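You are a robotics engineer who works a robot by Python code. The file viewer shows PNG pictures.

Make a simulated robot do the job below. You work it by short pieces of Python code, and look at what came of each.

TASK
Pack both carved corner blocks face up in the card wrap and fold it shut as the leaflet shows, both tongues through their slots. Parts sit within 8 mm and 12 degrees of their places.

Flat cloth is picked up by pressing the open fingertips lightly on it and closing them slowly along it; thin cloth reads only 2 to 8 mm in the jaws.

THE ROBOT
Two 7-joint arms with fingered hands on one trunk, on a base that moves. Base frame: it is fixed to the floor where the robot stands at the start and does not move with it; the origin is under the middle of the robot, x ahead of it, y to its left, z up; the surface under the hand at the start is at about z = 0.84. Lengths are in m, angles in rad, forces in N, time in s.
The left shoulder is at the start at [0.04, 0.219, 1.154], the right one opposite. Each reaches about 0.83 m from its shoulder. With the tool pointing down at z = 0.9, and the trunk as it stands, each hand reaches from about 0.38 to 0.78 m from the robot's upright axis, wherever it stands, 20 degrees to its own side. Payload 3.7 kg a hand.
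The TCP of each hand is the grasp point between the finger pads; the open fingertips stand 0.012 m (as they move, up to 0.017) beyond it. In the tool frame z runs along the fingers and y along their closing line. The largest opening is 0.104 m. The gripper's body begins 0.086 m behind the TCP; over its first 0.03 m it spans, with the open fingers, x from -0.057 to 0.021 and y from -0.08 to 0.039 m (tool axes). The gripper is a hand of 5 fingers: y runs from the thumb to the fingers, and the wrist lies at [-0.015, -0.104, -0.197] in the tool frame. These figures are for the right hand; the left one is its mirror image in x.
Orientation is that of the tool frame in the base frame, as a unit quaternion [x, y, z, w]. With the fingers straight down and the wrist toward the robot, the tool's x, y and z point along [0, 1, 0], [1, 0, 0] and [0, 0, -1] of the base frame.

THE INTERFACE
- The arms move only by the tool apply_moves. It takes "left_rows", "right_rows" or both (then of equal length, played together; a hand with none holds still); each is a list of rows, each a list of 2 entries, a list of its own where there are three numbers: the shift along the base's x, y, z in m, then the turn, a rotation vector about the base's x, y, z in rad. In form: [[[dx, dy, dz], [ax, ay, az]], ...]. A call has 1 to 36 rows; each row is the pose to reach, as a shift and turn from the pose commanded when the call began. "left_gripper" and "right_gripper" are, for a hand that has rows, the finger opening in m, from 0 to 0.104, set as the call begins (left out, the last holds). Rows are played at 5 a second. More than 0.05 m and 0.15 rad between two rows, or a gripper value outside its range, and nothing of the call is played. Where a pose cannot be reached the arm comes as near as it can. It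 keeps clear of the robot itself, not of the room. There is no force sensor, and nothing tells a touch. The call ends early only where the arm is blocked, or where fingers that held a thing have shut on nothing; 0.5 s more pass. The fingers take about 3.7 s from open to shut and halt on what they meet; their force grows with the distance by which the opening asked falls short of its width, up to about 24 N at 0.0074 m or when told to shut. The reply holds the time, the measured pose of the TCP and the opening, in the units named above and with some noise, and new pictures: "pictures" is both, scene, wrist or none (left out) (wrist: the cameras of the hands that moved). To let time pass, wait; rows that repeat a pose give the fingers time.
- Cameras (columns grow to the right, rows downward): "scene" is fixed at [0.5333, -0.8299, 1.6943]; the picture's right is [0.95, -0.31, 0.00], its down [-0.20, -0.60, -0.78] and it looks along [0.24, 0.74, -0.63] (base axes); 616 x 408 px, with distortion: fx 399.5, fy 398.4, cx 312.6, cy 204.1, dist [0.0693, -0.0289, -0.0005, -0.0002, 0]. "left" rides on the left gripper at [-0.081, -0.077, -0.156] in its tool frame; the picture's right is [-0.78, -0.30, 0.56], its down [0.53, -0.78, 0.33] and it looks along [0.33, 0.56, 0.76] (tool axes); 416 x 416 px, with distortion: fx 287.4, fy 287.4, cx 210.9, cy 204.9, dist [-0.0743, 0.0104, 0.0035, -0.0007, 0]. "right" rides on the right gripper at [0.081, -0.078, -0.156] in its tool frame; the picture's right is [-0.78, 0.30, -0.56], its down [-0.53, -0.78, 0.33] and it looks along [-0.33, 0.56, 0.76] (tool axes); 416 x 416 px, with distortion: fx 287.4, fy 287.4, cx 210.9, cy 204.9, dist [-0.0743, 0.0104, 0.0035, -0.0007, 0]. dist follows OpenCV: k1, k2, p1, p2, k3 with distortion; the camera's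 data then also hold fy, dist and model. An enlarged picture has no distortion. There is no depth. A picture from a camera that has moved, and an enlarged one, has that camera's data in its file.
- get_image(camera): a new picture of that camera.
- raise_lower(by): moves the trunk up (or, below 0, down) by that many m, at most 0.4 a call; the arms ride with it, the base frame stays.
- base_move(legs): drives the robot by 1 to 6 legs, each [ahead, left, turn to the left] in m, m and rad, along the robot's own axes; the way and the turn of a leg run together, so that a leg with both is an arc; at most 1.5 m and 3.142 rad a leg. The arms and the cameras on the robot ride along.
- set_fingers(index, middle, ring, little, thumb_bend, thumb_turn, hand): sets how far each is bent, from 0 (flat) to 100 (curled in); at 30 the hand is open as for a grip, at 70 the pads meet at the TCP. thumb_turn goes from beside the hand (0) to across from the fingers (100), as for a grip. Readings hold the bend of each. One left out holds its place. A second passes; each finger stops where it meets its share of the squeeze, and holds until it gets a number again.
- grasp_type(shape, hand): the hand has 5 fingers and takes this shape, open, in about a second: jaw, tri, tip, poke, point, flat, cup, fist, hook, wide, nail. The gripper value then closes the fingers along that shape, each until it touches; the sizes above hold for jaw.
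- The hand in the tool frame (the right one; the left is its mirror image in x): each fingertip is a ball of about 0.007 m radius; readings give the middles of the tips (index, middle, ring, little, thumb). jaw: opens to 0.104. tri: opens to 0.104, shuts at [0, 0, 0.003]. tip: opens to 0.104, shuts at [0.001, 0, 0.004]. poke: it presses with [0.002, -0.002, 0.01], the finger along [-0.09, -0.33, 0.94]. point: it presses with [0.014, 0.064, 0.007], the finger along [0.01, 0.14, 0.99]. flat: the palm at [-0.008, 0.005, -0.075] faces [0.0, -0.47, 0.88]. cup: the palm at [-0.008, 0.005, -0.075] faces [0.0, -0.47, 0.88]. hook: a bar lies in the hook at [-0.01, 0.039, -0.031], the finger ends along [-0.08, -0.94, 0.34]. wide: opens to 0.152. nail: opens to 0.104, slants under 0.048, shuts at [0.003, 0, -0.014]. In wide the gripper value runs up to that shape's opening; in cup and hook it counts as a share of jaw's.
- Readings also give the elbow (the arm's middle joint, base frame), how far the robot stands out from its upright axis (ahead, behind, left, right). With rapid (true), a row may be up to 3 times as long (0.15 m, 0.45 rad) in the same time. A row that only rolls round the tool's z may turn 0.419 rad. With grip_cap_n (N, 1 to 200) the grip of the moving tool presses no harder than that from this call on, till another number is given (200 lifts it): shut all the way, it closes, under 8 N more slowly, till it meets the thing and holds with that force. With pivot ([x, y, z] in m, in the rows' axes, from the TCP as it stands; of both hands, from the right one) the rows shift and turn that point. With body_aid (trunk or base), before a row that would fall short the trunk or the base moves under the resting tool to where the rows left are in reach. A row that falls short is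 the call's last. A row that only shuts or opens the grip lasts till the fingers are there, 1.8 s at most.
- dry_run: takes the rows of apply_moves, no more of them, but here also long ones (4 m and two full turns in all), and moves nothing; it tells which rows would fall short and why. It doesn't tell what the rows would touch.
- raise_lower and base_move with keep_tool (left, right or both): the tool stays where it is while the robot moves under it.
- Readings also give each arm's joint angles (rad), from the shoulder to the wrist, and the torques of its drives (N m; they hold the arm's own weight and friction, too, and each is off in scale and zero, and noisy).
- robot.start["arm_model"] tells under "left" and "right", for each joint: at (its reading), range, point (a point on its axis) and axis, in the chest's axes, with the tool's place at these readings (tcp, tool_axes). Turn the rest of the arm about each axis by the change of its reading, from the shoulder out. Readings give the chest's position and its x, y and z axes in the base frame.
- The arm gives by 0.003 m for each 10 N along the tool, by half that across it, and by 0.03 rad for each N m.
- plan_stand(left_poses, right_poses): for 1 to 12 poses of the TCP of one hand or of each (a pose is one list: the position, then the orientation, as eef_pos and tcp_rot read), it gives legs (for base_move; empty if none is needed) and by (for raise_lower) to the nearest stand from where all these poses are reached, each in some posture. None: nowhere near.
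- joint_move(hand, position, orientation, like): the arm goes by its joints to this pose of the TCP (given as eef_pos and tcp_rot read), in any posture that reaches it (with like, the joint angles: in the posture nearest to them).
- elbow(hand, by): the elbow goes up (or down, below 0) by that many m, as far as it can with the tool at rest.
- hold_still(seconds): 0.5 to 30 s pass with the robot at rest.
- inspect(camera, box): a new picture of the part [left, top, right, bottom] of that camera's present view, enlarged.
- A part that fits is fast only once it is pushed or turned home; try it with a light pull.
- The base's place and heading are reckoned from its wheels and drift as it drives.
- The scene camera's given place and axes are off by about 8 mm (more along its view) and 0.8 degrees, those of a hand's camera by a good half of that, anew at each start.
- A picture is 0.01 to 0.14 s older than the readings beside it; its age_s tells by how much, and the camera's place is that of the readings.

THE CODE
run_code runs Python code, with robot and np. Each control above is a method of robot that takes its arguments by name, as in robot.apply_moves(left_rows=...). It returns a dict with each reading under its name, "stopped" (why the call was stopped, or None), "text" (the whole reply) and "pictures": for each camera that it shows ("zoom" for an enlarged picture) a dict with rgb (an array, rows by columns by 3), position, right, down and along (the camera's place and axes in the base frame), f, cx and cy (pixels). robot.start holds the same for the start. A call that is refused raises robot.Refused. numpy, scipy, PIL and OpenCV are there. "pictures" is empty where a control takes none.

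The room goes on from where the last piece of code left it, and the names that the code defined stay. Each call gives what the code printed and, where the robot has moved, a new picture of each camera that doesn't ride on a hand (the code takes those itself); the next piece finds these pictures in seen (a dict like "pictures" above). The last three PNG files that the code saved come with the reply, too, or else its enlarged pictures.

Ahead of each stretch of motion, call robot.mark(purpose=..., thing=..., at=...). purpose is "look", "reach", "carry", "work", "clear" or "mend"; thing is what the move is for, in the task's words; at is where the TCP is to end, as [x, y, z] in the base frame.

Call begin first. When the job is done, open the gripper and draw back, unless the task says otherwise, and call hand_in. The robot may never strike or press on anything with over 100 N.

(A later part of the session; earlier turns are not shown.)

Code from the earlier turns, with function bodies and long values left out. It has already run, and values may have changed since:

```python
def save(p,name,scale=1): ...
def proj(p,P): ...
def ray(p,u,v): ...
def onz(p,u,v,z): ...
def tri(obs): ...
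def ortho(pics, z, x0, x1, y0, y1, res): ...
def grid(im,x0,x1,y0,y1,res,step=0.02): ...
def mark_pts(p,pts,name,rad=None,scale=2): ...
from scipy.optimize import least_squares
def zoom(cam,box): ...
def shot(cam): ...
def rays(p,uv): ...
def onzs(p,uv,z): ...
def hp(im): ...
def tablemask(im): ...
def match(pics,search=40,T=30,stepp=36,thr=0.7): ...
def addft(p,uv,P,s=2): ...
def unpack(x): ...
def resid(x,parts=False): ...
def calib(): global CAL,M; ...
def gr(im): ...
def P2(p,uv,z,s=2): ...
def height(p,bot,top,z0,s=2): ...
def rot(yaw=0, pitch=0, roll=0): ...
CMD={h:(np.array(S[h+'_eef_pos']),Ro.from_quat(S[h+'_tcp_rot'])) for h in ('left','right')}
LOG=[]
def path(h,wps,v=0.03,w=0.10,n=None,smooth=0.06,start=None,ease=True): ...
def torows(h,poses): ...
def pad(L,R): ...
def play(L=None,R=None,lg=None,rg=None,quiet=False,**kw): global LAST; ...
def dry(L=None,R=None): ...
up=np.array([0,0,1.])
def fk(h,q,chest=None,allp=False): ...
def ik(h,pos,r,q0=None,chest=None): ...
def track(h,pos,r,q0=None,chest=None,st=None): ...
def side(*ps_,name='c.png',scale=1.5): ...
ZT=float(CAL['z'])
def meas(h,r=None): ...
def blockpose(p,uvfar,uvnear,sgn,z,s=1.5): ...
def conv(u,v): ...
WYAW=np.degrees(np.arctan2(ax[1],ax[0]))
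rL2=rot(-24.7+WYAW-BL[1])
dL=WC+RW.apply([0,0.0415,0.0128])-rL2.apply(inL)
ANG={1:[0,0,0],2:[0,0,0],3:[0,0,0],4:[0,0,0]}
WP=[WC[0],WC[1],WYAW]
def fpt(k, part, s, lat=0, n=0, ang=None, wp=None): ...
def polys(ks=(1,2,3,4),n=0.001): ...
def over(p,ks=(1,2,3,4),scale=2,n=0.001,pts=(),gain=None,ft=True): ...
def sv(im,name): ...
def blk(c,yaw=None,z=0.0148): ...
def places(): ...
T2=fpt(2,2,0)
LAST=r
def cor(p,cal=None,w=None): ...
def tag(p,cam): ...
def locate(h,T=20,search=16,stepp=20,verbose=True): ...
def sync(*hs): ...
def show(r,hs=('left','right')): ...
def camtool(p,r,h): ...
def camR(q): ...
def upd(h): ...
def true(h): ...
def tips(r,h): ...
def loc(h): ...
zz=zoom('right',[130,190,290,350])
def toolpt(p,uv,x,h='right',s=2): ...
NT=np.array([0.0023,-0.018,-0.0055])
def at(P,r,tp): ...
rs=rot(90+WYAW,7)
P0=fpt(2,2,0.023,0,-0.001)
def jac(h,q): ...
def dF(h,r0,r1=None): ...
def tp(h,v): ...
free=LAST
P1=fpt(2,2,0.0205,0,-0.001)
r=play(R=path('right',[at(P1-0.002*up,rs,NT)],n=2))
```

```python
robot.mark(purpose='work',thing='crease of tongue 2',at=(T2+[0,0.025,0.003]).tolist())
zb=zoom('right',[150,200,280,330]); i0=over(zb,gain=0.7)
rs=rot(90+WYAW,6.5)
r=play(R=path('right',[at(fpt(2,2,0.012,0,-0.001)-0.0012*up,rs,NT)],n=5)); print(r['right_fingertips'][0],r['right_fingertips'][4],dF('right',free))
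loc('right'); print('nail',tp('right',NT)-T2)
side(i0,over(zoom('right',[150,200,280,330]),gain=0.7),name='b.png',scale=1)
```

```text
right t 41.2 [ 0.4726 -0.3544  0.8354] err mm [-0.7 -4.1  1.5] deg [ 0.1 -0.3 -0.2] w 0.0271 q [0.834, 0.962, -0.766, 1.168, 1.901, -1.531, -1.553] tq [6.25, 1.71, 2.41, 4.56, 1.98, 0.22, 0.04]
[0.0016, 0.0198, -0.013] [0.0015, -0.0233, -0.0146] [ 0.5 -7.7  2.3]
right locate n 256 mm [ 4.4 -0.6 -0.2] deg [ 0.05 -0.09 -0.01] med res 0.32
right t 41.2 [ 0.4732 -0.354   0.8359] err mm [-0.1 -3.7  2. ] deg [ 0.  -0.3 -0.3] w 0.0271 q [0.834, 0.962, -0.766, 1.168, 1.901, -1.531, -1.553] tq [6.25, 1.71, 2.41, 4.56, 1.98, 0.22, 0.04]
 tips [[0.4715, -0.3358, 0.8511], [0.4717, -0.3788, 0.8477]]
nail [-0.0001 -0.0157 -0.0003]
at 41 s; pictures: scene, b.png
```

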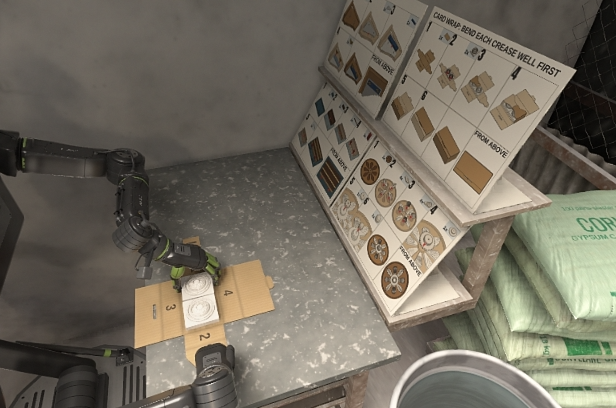

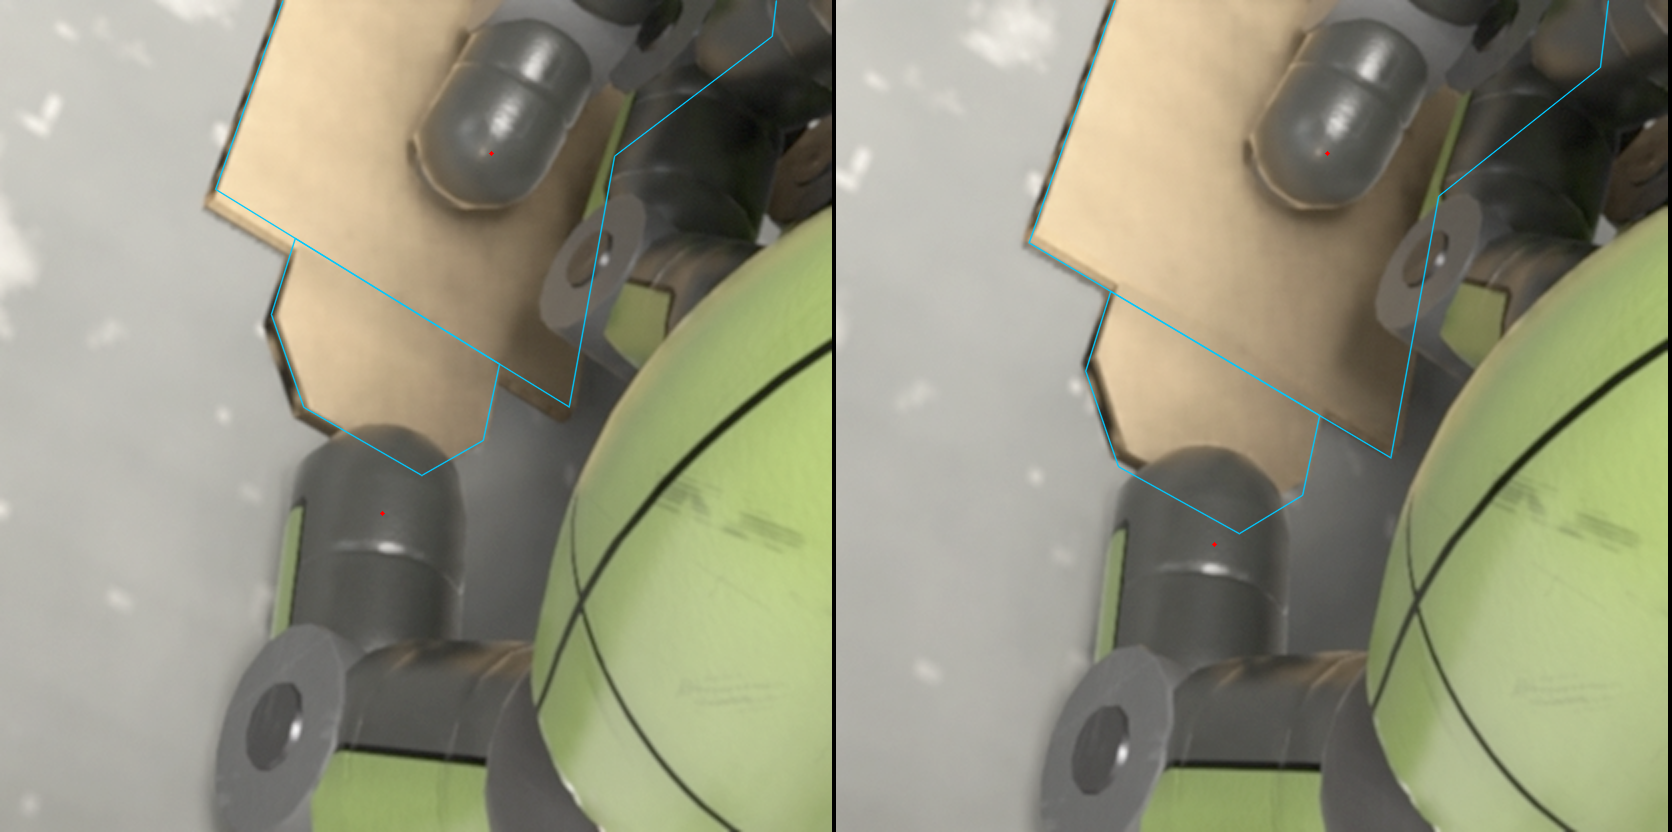

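```python
i0=over(zoom('right',[150,200,280,330]),gain=0.7)
rs=rot(90+WYAW,5)
r=play(R=path('right',[at(fpt(2,2,0.013,0,-0.001)-0.0036*up,rs,NT)],n=3)); print(r['right_fingertips'][0],r['right_fingertips'][4],dF('right',free))
loc('right'); print('nail',tp('right',NT)-T2)
side(i0,over(zoom('right',[150,200,280,330]),gain=0.7),name='b.png',scale=1)
```

```text
right t 42.2 [ 0.473  -0.3546  0.8334] err mm [-0.3 -3.2  2.3] deg [ 0.1 -0.  -0.3] w 0.0279 q [0.852, 0.969, -0.803, 1.173, 1.899, -1.517, -1.548] tq [6.19, 0.33, 2.03, 3.65, 1.51, 0.5, -0.16]
[0.0019, 0.0213, -0.0144] [0.002, -0.0219, -0.0153] [-1.3 -7.5  5.4]
right locate n 275 mm [ 2.6 -0.4 -1.1] deg [ 0.02 -0.14 -0.01] med res 0.29
right t 42.2 [ 0.4729 -0.3547  0.8345] err mm [-0.3 -3.2  3.5] deg [ 0.2 -0.1 -0.2] w 0.0279 q [0.852, 0.969, -0.803, 1.173, 1.899, -1.517, -1.548] tq [6.19, 0.33, 2.03, 3.65, 1.51, 0.5, -0.16]
 tips [[0.4709, -0.3348, 0.8508], [0.471, -0.3779, 0.8478]]
nail [-0.0003 -0.0162 -0.0012]
at 42 s; pictures: scene, b.png
```

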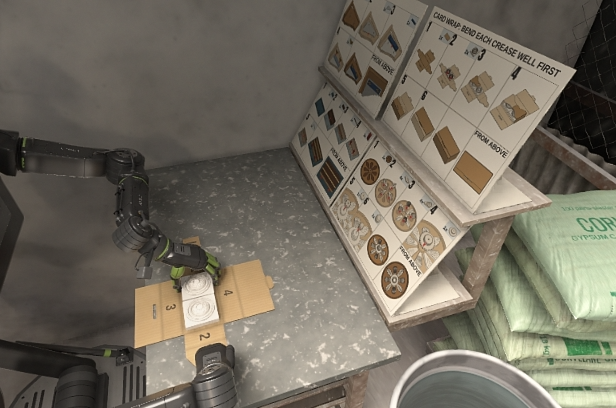

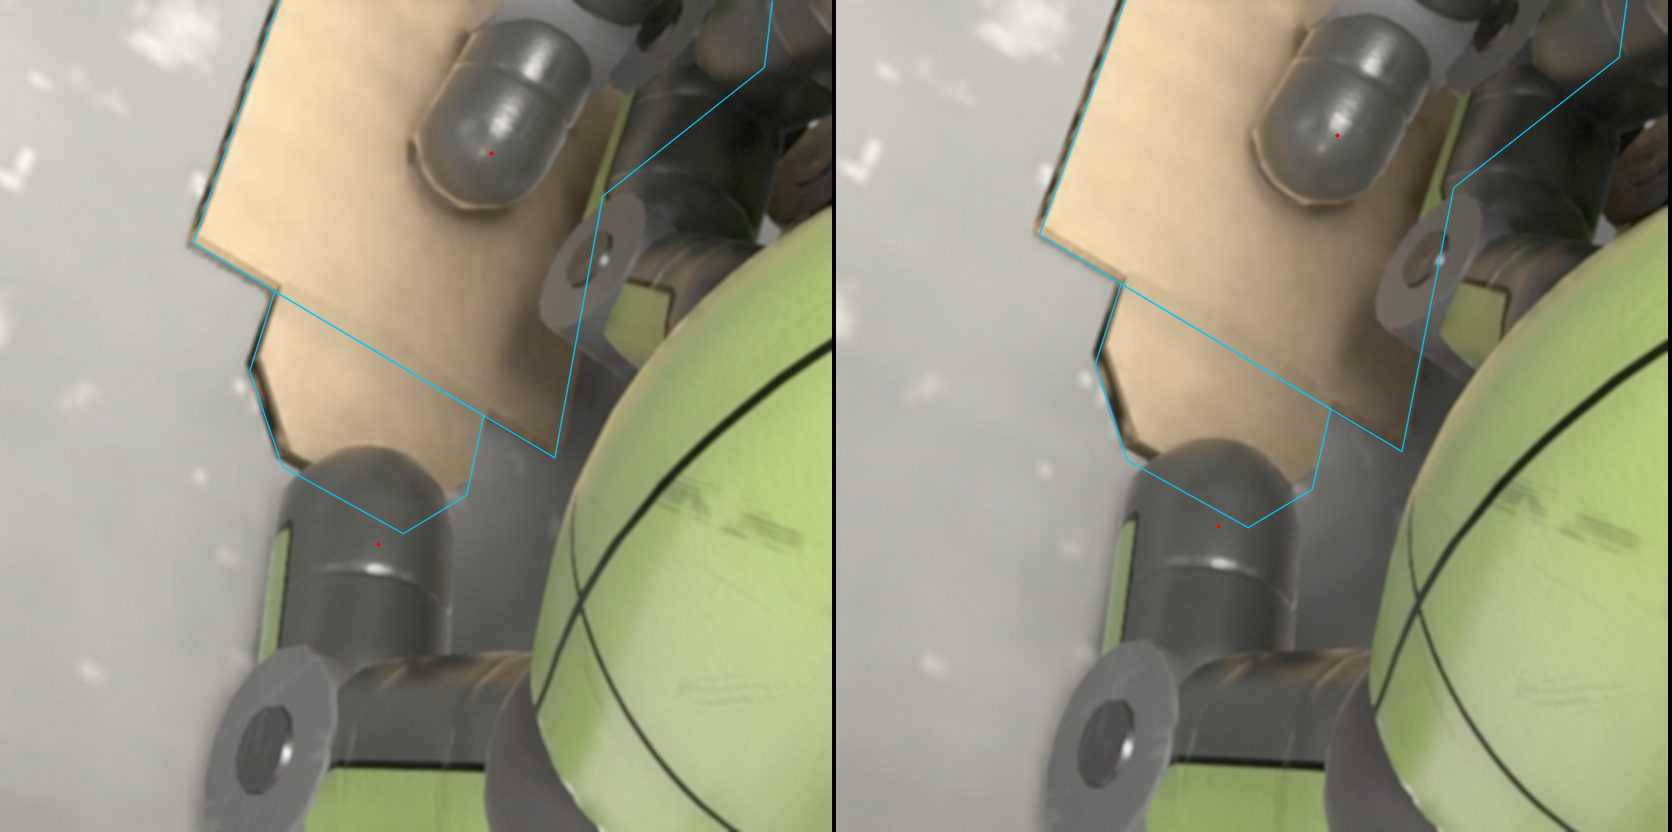

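```python
WP[0]+=0.0003; WP[1]+=0.0012
NT=np.array([0.0023,-0.014,-0.005]); NI=np.array([0.002,0.015,-0.0037])
from scipy.optimize import brentq
def arcpose(k,t,rho,yaw,gap=0.0005,n=-0.0005,lift=None,hold=None):
    lift=NT if lift is None else lift; hold=NI if hold is None else hold
    P=fpt(k,2,rho,0,n,ang=[0,0,t])
    pit=brentq(lambda p:(P+rot(yaw,p).apply(hold-lift))[2]-(ZT+0.002+gap),-60,60)
    return at(P,rot(yaw,pit),lift),pit
ps_=[arcpose(2,t,0.0125,90+WYAW) for t in (4,12,20,29,38,47)]; print([round(p[1],1) for p in ps_])
i0=over(zoom('right',[150,200,280,330]),gain=0.7)
r=play(R=[p[0] for p in ps_]); print(r['right_fingertips'][0],r['right_fingertips'][4],dF('right',free))
loc('right'); print('nail',tp('right',NT)-fpt(2,2,0))
ANG[2]=[0,0,45]
side(i0,over(zoom('right',[150,200,280,330]),gain=0.7),name='b.png',scale=1)
```

```text
[4.8, 1.4, -2.0, -5.6, -9.0, -12.0]
right t 43.9 [ 0.4732 -0.3516  0.8423] err mm [-0.4  0.3  1.8] deg [ 0.4  0.  -0.2] w 0.0257 q [0.93, 0.981, -0.897, 1.382, 1.637, -1.497, -1.307] tq [7.43, 4.75, 3.65, 2.21, 0.56, 0.05, -0.11]
[0.0024, 0.0205, -0.0134] [0.0022, -0.0216, -0.015] [-0.2  0.5  1. ]
right locate n 70 mm [ 3.5 -1.4 -0.7] deg [ 0.   -0.07 -0.01] med res 0.08
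right t 43.9 [ 0.4736 -0.3516  0.8407] err mm [-0.   0.3  0.1] deg [ 0.2 -0.1 -0.1] w 0.0257 q [0.93, 0.981, -0.897, 1.382, 1.637, -1.497, -1.307] tq [7.43, 4.75, 3.65, 2.21, 0.56, 0.05, -0.11]
 tips [[0.471, -0.3288, 0.8496], [0.4714, -0.3697, 0.8598]]
nail [-0.     -0.0087  0.0088]
at 44 s; pictures: scene, b.png
```

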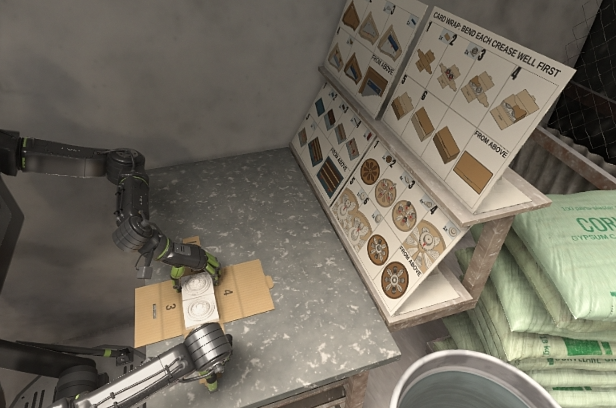

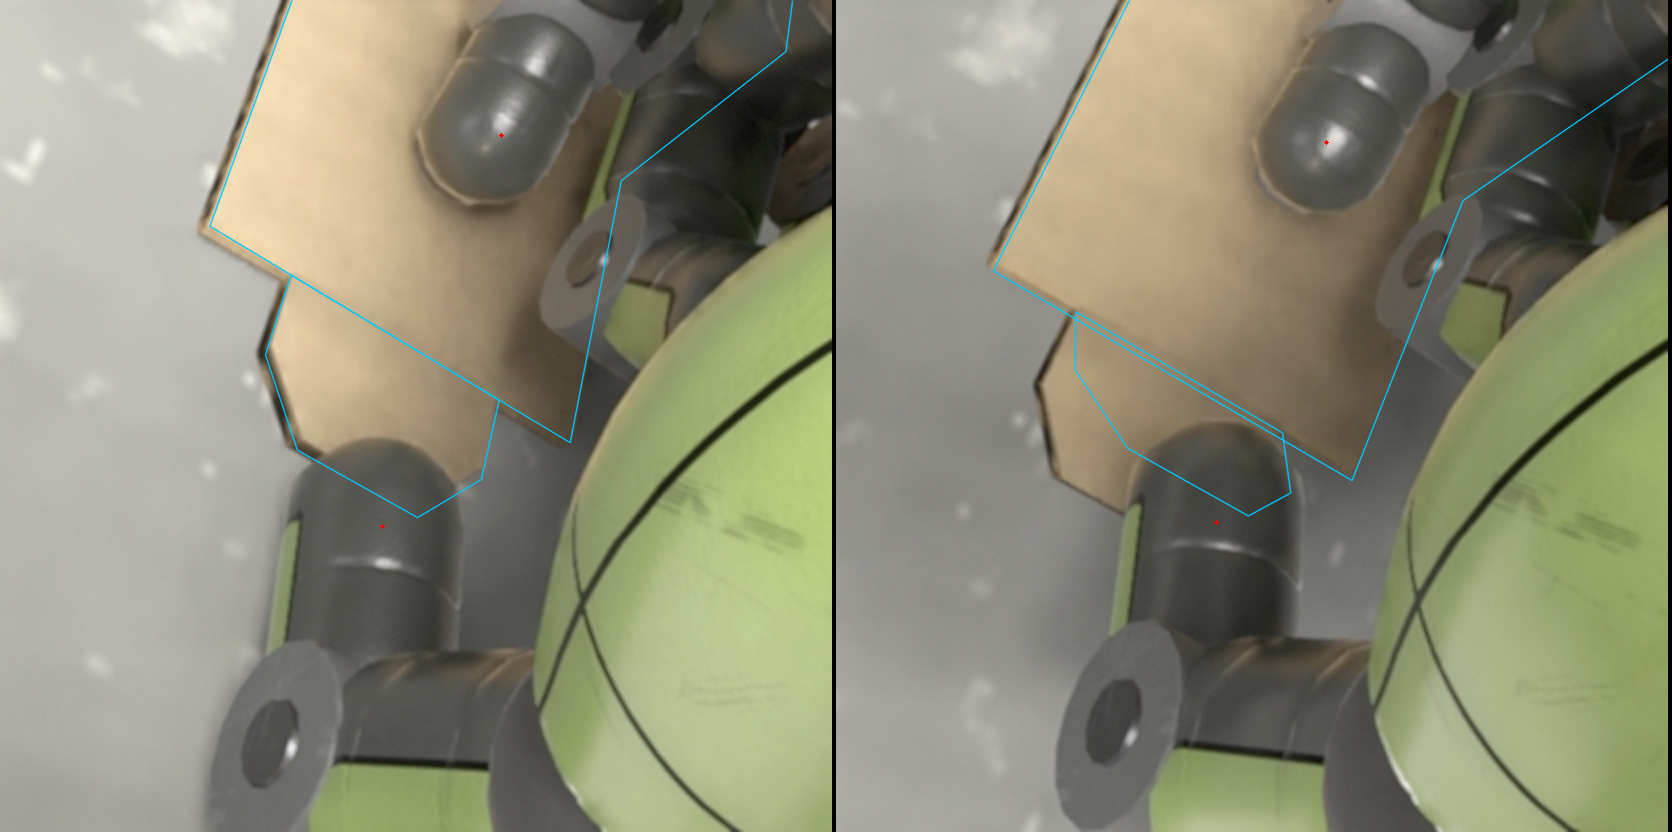

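```python
ANG[2]=[0,0,0]
zn=zoom('scene',[190,365,240,400]); sv(over(zn,gain=0.7,pts=[tp('right',NT)]),'a.png')
side(over(zoom('right',[160,225,230,295]),gain=0.8),over(zoom('right',[200,190,250,240]),gain=0.6),name='b.png',scale=1)
sv(over(zoom('scene',[130,240,280,350]),pts=places()),'c.png')
```

```text
at 44 s; pictures: a.png, b.png, c.png
```

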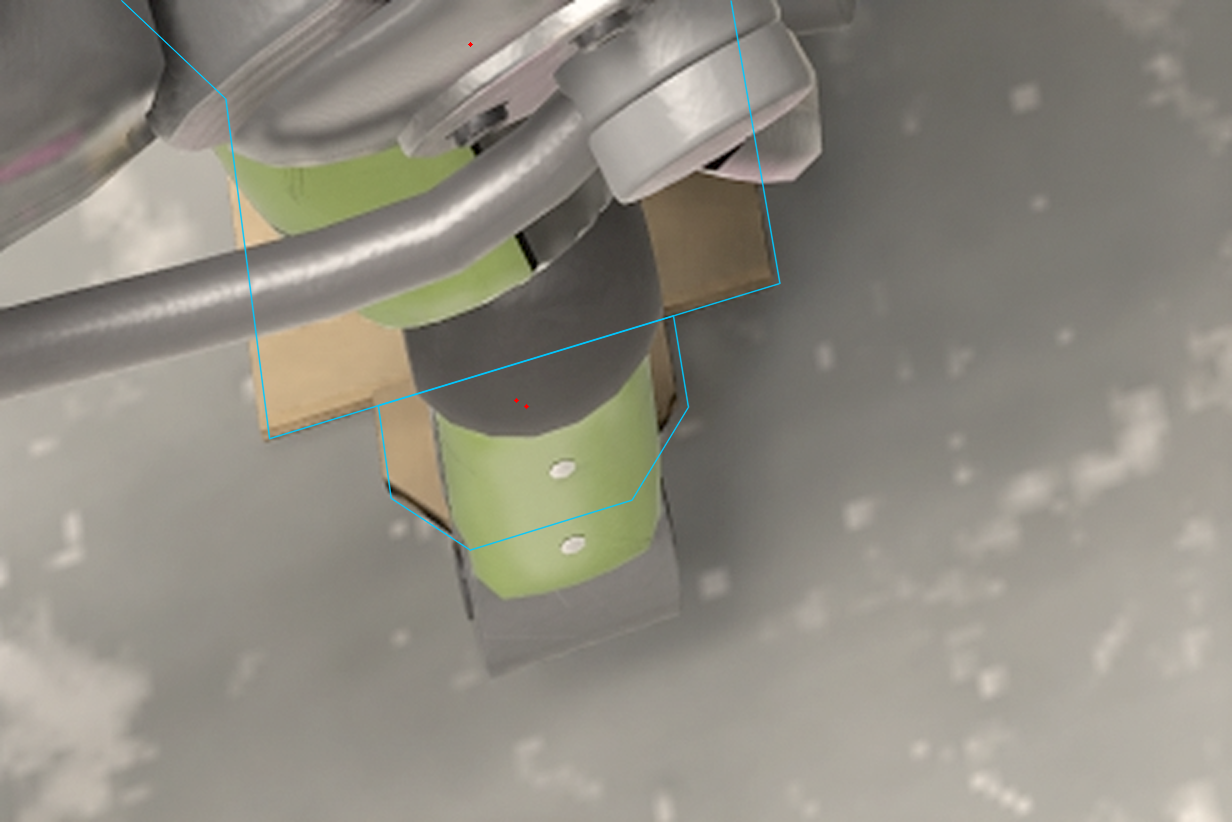

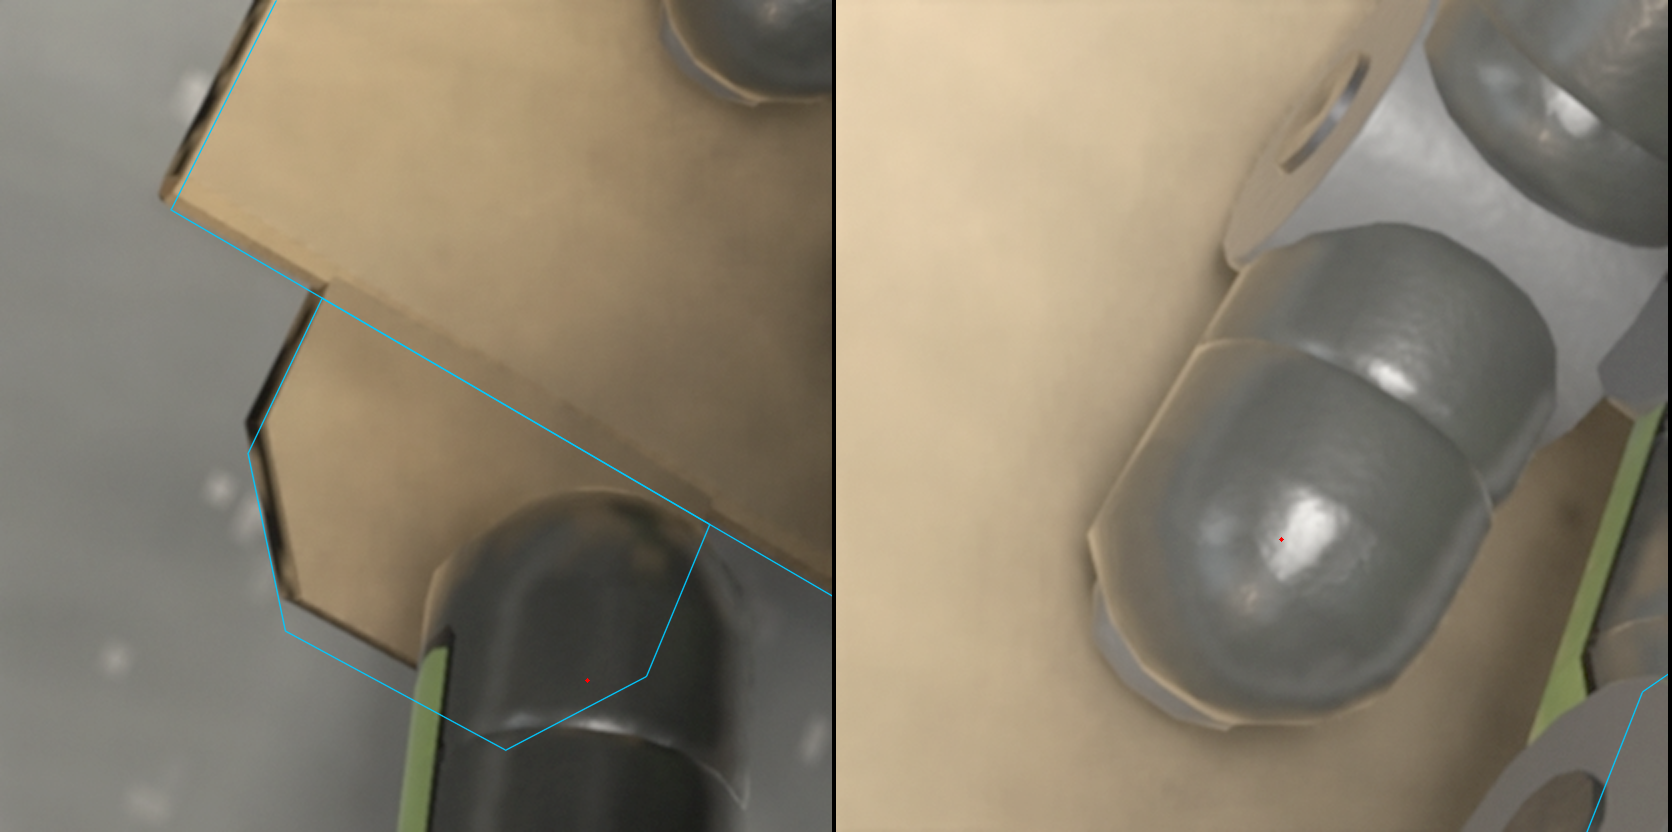

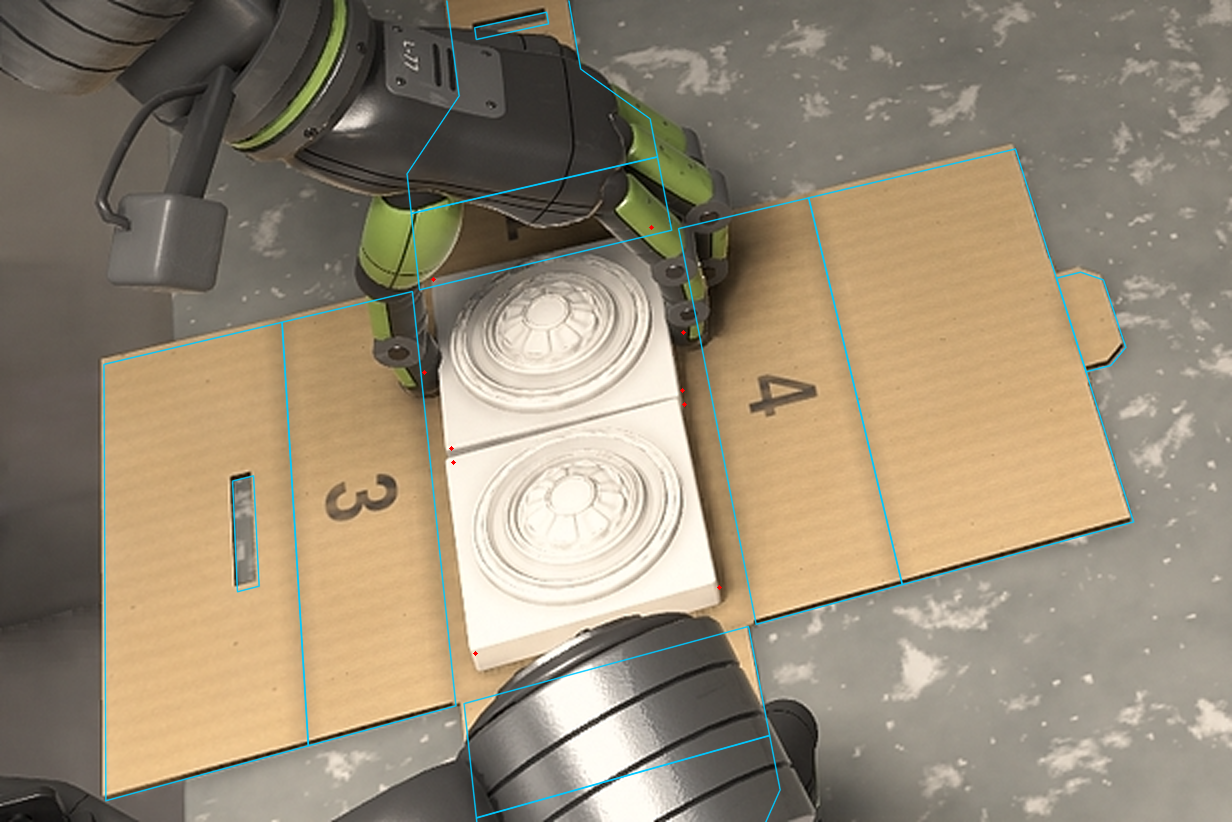

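```python
def fitpose(obs,k=None,free_=(),pose=True):
    # obs: (picture,(u,v) at 2x,(k,part,s,lat,n))
    x0=np.array((list(WP) if pose else [])+[ANG[k][i] for i in free_],float)
    def un(x):
        wp=list(x[:3]) if pose else WP; an=None
        if k: 
            an=list(ANG[k])
            for j,i in enumerate(free_): an[i]=x[(3 if pose else 0)+j]
        return wp,an
    def f(x):
        wp,an=un(x); out=[]
        for p,uv,(kk,part,s,lat,n) in obs:
            q=cor(p); P=fpt(kk,part,s,lat,n,ang=an if kk==k else None,wp=wp); out.append((proj(q,P)-((np.array(uv)+.5)/2-.5))/q['f']*((P-q['position'])@q['along'])*1000)
        return np.concatenate(out)
    s=least_squares(f,x0,x_scale=([.001,.001,.3] if pose else [])+[1]*len(free_)); wp,an=un(s.x)
    WP[:]=wp
    if k: ANG[k]=an
    print('WP',np.round(WP,4),'ang',None if an is None else np.round(an,1),'res',s.fun.round(1))
zc=zoom('scene',[130,240,280,350])
C3a=(3,1,.06,.0885,.001);C3b=(3,1,.06,-.0885,.001);C4a=(4,1,.0785,.0885,.001);C4b=(4,1,.0785,-.0885,.001)
fitpose([(zc,(101,359),C3a),(zc,(104,794),C3b),(zc,(1012,145),C4a),(zc,(1129,517),C4b)])
robot.mark(purpose='mend',thing='left corner block',at=(dL+[0,0.0025,0]).tolist())
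c=CMD['left'][0]; rs=rot(90+WP[2],2); hold2=at(fpt(2,1,0.05,0,0.001)-0.0015*up,rs,NI)
r=play(L=[(c+[0,0.0005,0.004],rL2),(c+[0,0.003,0.004],rL2),(c+[0,0.0037,0.003],rL2),(c+[0,0.0037,0.001],rL2),(c+[0,0.0037,0.0005],rL2)],R=path('right',[(hold2[0]+0.008*up,rs),hold2],n=6))
N1=fpt(1,1,0.104); rn=rot(WP[2])
robot.mark(purpose='clear',thing='left corner block',at=(dL+0.045*up).tolist())
r=play(L=[CMD['left']]*2,lg=0.092)
robot.mark(purpose='reach',thing='flap 1',at=(N1-0.005*up).tolist())
r=play(L=path('left',[(c+0.045*up,rL2),(c+[0,0.06,0.05],rn),(N1+0.035*up,rn)],n=10))
r=robot.grasp_type(shape='nail',hand='left'); LAST=r; LOG.append(r)
sync('left')
r=play(L=path('left',[(N1+[0,0.002,0.008],rn)],n=8),lg=0.048); print(r['left_fingertips'])
loc('left')
sv(over(zoom('scene',[130,215,280,345]),pts=places()),'c.png')
sv(over(zoom('scene',[160,215,225,258]),gain=0.6),'a.png')
side(over(zoom('left',[150,180,330,360]),gain=0.7),name='b.png',scale=1)
```

```text
WP [ 0.469  -0.1345  0.3927] ang None res [ 0.2  0.1 -0.3  0.1 -0.  -0.1  0.1 -0.1]
left t 45.4 [ 0.4697 -0.0949  0.8547] err mm [ 3.  -0.7  1.3] deg [-0.2 -0.2 -0. ] w 0.0729 q [1.227, 0.063, -1.529, 1.637, 0.579, -1.578, 1.522] tq [12.46, -1.46, 4.31, 3.99, -0.77, 0.32, 0.16]
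right t 45.4 [ 0.4715 -0.3293  0.8354] err mm [-0.9  0.2  0.5] deg [-0.  -0.5  0. ] w 0.0257 q [0.841, 0.967, -0.808, 1.299, 1.834, -1.468, -1.433] tq [7.29, 4.18, 3.3, 2.84, 0.58, 0.4, -0.07]
left t 47.1 [ 0.4696 -0.0947  0.8542] err mm [ 2.9 -0.5  0.8] deg [-0.2 -0.5 -0. ] w 0.0929 q [1.225, 0.063, -1.531, 1.637, 0.574, -1.58, 1.525] tq [11.86, -0.85, 4.45, 3.7, -0.33, 0.09, 0.08]
left t 49.7 [0.4683 0.0942 0.8739] err mm [ 0.9 -1.9 -0.7] deg [-0.2 -0.4 -0.4] w 0.0909 q [1.234, 0.66, -1.466, 2.063, 0.648, -1.48, 1.405] tq [11.91, 1.87, 5.08, 3.72, -0.88, 0.03, 0.12]
left t 52.8 [0.468  0.1009 0.8469] err mm [ 0.6  2.8 -0.7] deg [-0.2 -0.4 -0.4] w 0.047 q [1.18, 0.667, -1.492, 2.04, 0.583, -1.435, 1.414] tq [11.64, 2.47, 5.19, 4.11, -0.81, 0.04, 0.13]
[[-0.0014, 0.0313, -0.0144], [0.0085, -0.0038, -0.0469], [0.0252, -0.0063, -0.0565], [0.0357, -0.0081, -0.0622], [-0.0008, -0.0308, -0.0147]]
left locate n 281 mm [ 0.8  0.3 -1.4] deg [-0.04 -0.25 -0.11] med res 0.06
left t 52.8 [0.4678 0.1009 0.8467] err mm [ 0.3  2.8 -0.9] deg [-0.1 -0.3 -0.2] w 0.047 q [1.18, 0.667, -1.492, 2.04, 0.583, -1.435, 1.414] tq [11.64, 2.47, 5.19, 4.11, -0.81, 0.04, 0.13]
 tips [[0.499, 0.0996, 0.8613], [0.4369, 0.1, 0.8612]]
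at 53 s; pictures: scene, c.png, a.png, b.png
```

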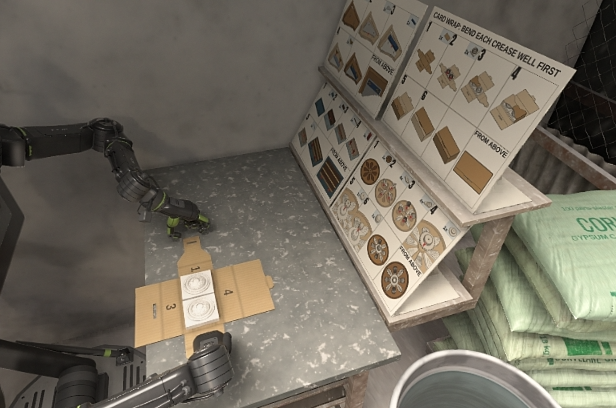

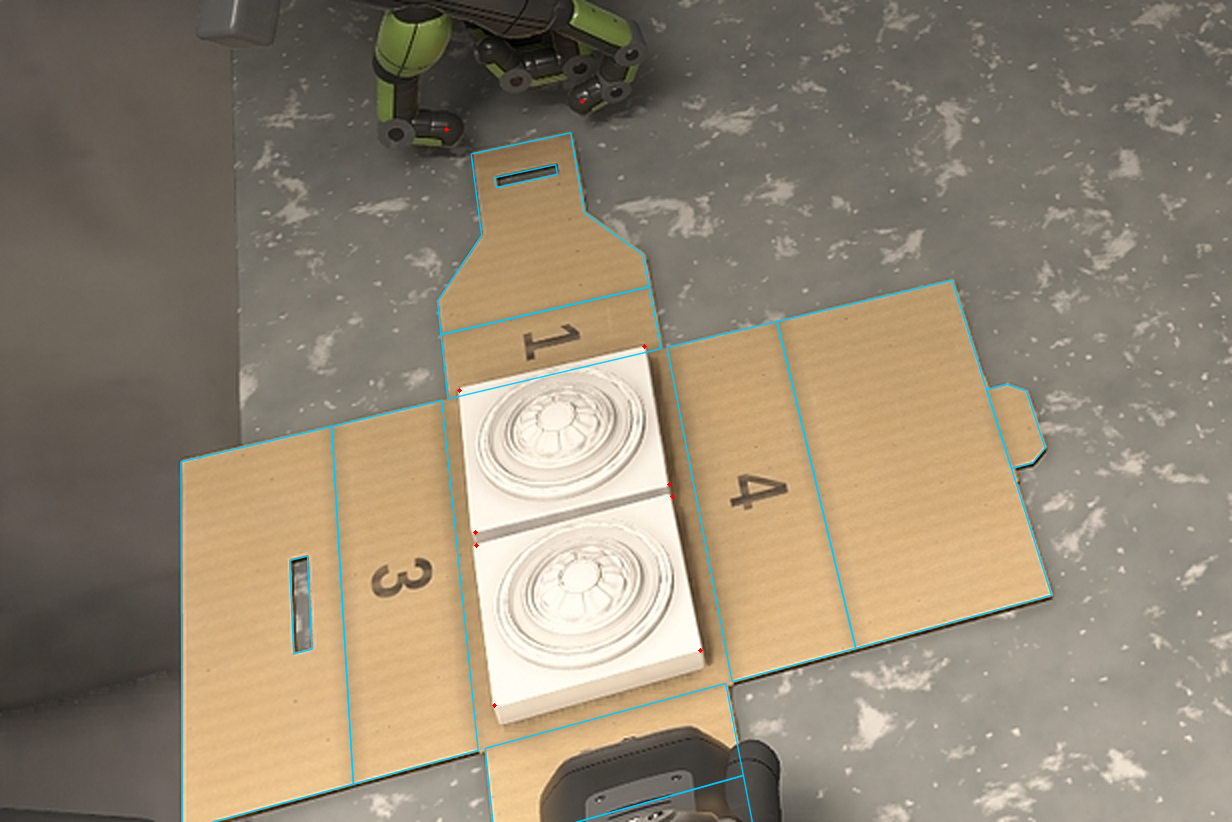

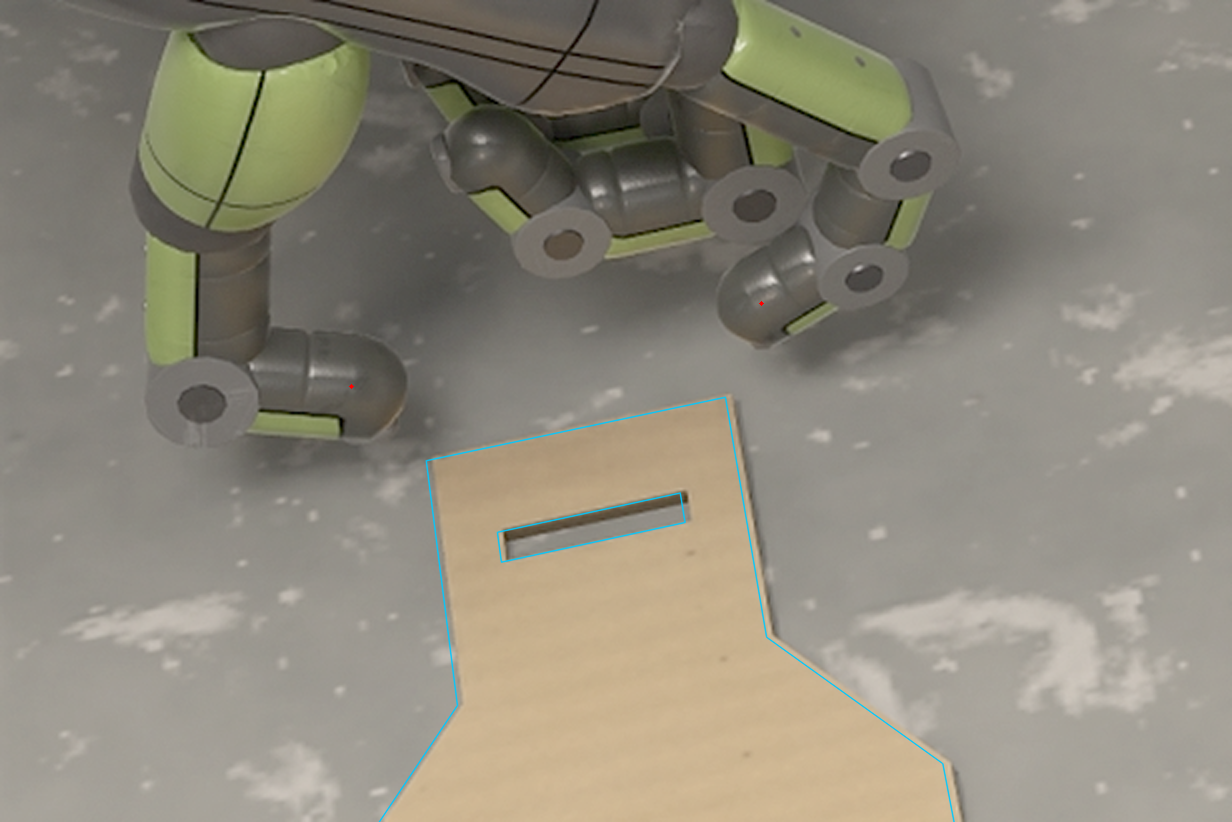

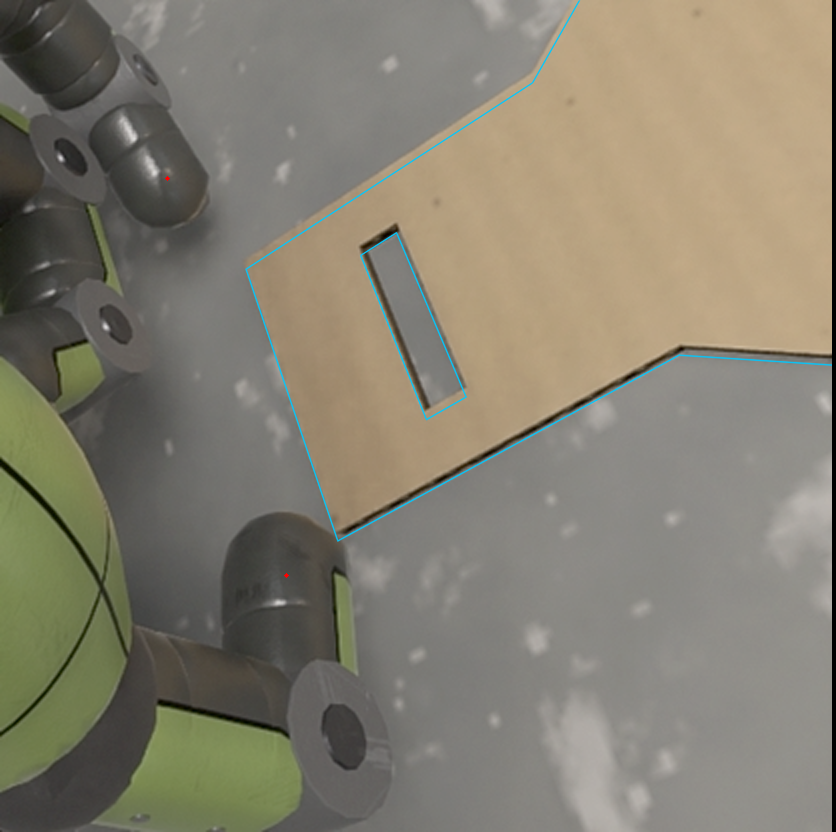

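```python
zc=zoom('scene',[130,215,280,345]); zl_=zoom('left',[150,180,330,360])
E1a=(1,1,.1105,.023,.001); E1b=(1,1,.1105,-.023,.001)
fitpose([(zc,(181,461),C3a),(zc,(953,281),C4a),(zc,(1052,595),C4b),(zl_,(245,262),E1a),(zl_,(336,531),E1b)])
sync('left'); N1=fpt(1,1,0.1035); rn=rot(WP[2]); PINL=np.array([-0.0012,0.0002,-0.0052]); freeL=LAST
tg=at(N1-0.003*up,rn,PINL)
r=play(L=path('left',[(tg[0]+0.008*up,rn),tg],n=5)); print(r['left_fingertips'][0],r['left_fingertips'][4],dF('left',freeL))
loc('left')
sv(over(zoom('scene',[160,215,225,258]),gain=0.6),'a.png')
side(over(zoom('left',[150,180,330,360]),gain=0.7),name='b.png',scale=1)
```

```text
WP [ 0.4694 -0.1347  0.2575] ang None res [ 0.4 -0.1  0.1 -0.2 -0.   0.4  0.1  0.1  0.   0.4]
left t 54.3 [0.4683 0.096  0.8335] err mm [ 0.1 -0.5  2.1] deg [-0.3 -0.3 -0.1] w 0.047 q [1.152, 0.651, -1.504, 2.016, 0.55, -1.417, 1.421] tq [11.12, 3.23, 4.63, 3.51, -0.57, -0.14, 0.04]
[-0.0014, 0.0313, -0.0144] [-0.0008, -0.0308, -0.0147] [ 0.2 -0.8  1.7]
left locate n 280 mm [ 0.8  0.3 -1.6] deg [-0.06 -0.15 -0.07] med res 0.05
left t 54.3 [0.4679 0.0971 0.833 ] err mm [-0.3  0.6  1.7] deg [-0.2 -0.3 -0.1] w 0.047 q [1.152, 0.651, -1.504, 2.016, 0.55, -1.417, 1.421] tq [11.12, 3.23, 4.63, 3.51, -0.57, -0.14, 0.04]
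 tips [[0.4992, 0.0958, 0.8476], [0.4371, 0.0962, 0.8475]]
at 54 s; pictures: scene, a.png, b.png
```

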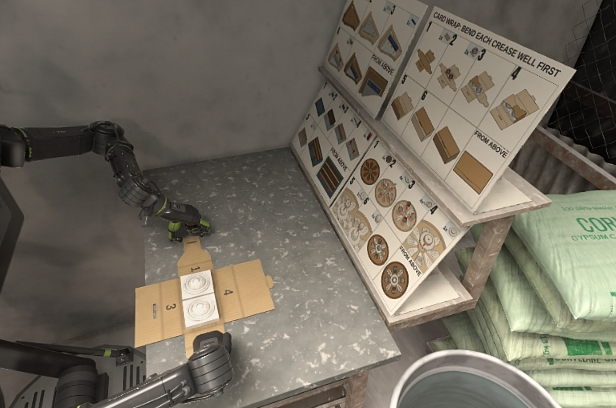

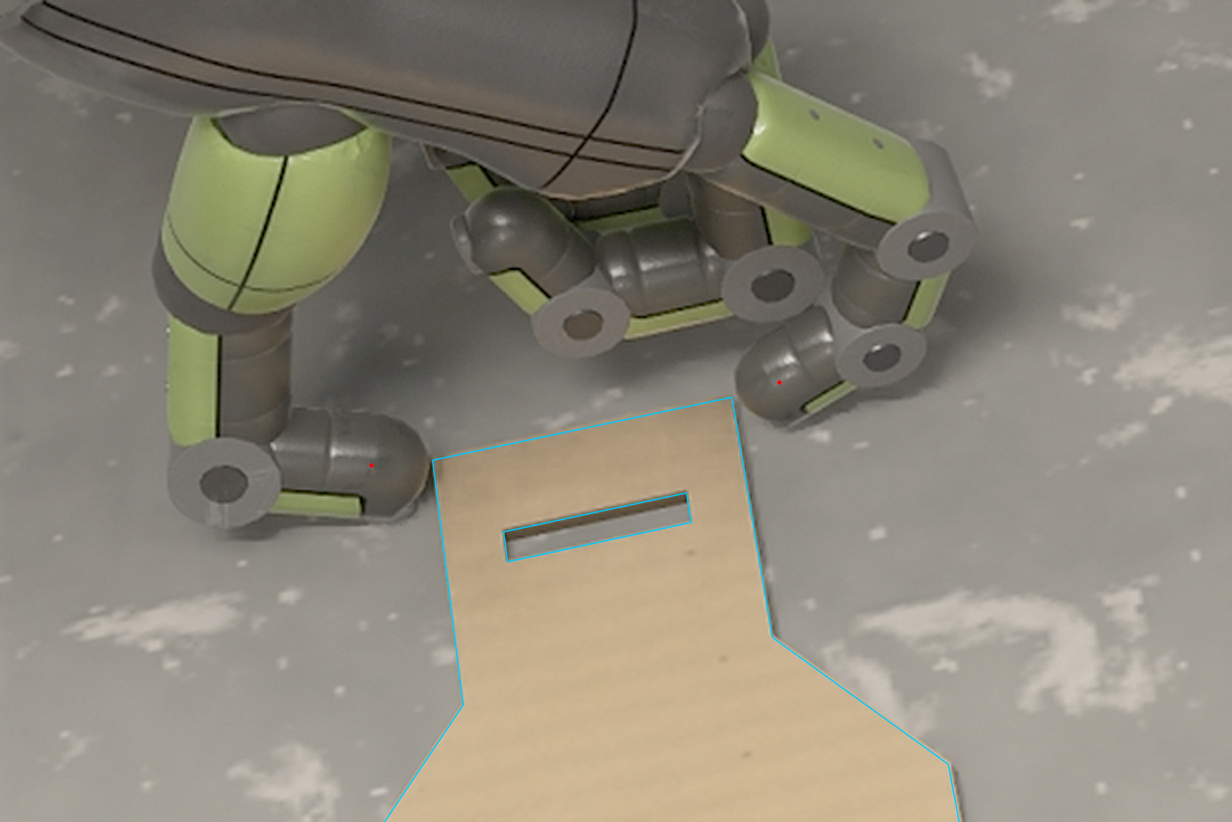

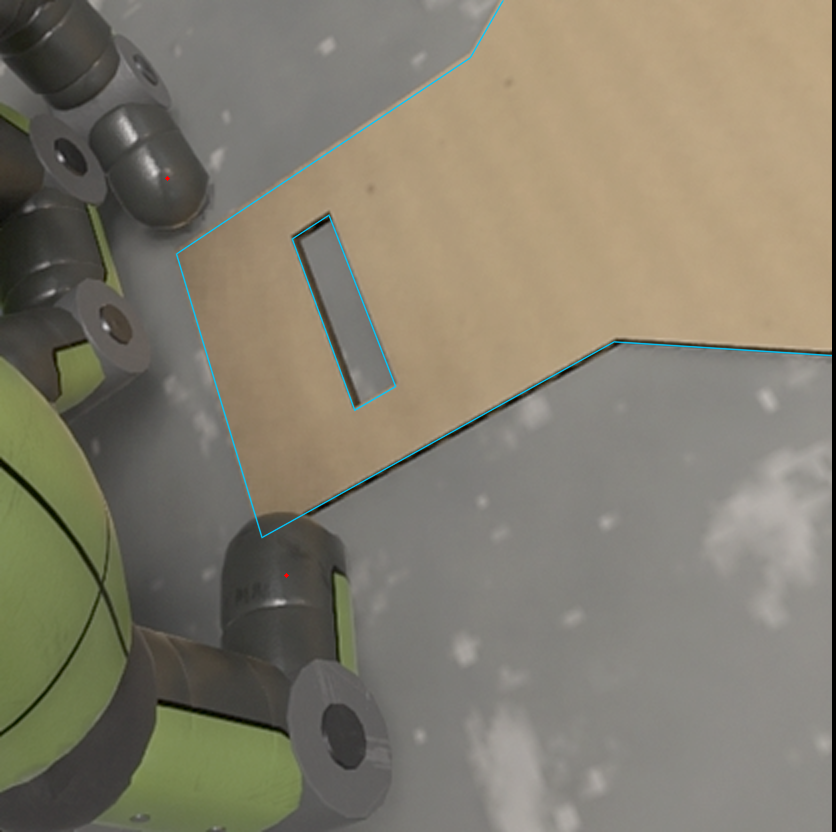

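```python
i0=over(zoom('scene',[170,228,212,250]),gain=0.6,ks=(),ft=False)
r=play(L=[(CMD['left'][0]-0.0007*up,rn)]*5,lg=0.0,grip_cap_n=7); print(r['left_fingertips'][0],r['left_fingertips'][4],dF('left',freeL))
upd('left')
sv(np.concatenate([i0[200:650],over(zoom('scene',[170,228,212,250]),gain=0.6,ks=(),ft=False)[200:650]],0),'a.png')
side(over(zoom('left',[150,180,330,360]),gain=0.7),name='b.png',scale=1)
```

```text
left t 56.0 [0.4683 0.0969 0.8325] err mm [0.1 0.4 1.9] deg [-0.1 -0.4  0.1] w 0.0412 q [1.15, 0.649, -1.504, 2.016, 0.545, -1.417, 1.424] tq [10.62, 2.64, 4.11, 4.04, -0.55, 0.11, 0.09]
[-0.0007, 0.0278, -0.0141] [-0.0012, -0.0285, -0.0147] [-0.1  0.5  2.7]
at 56 s; pictures: scene, a.png, b.png
```

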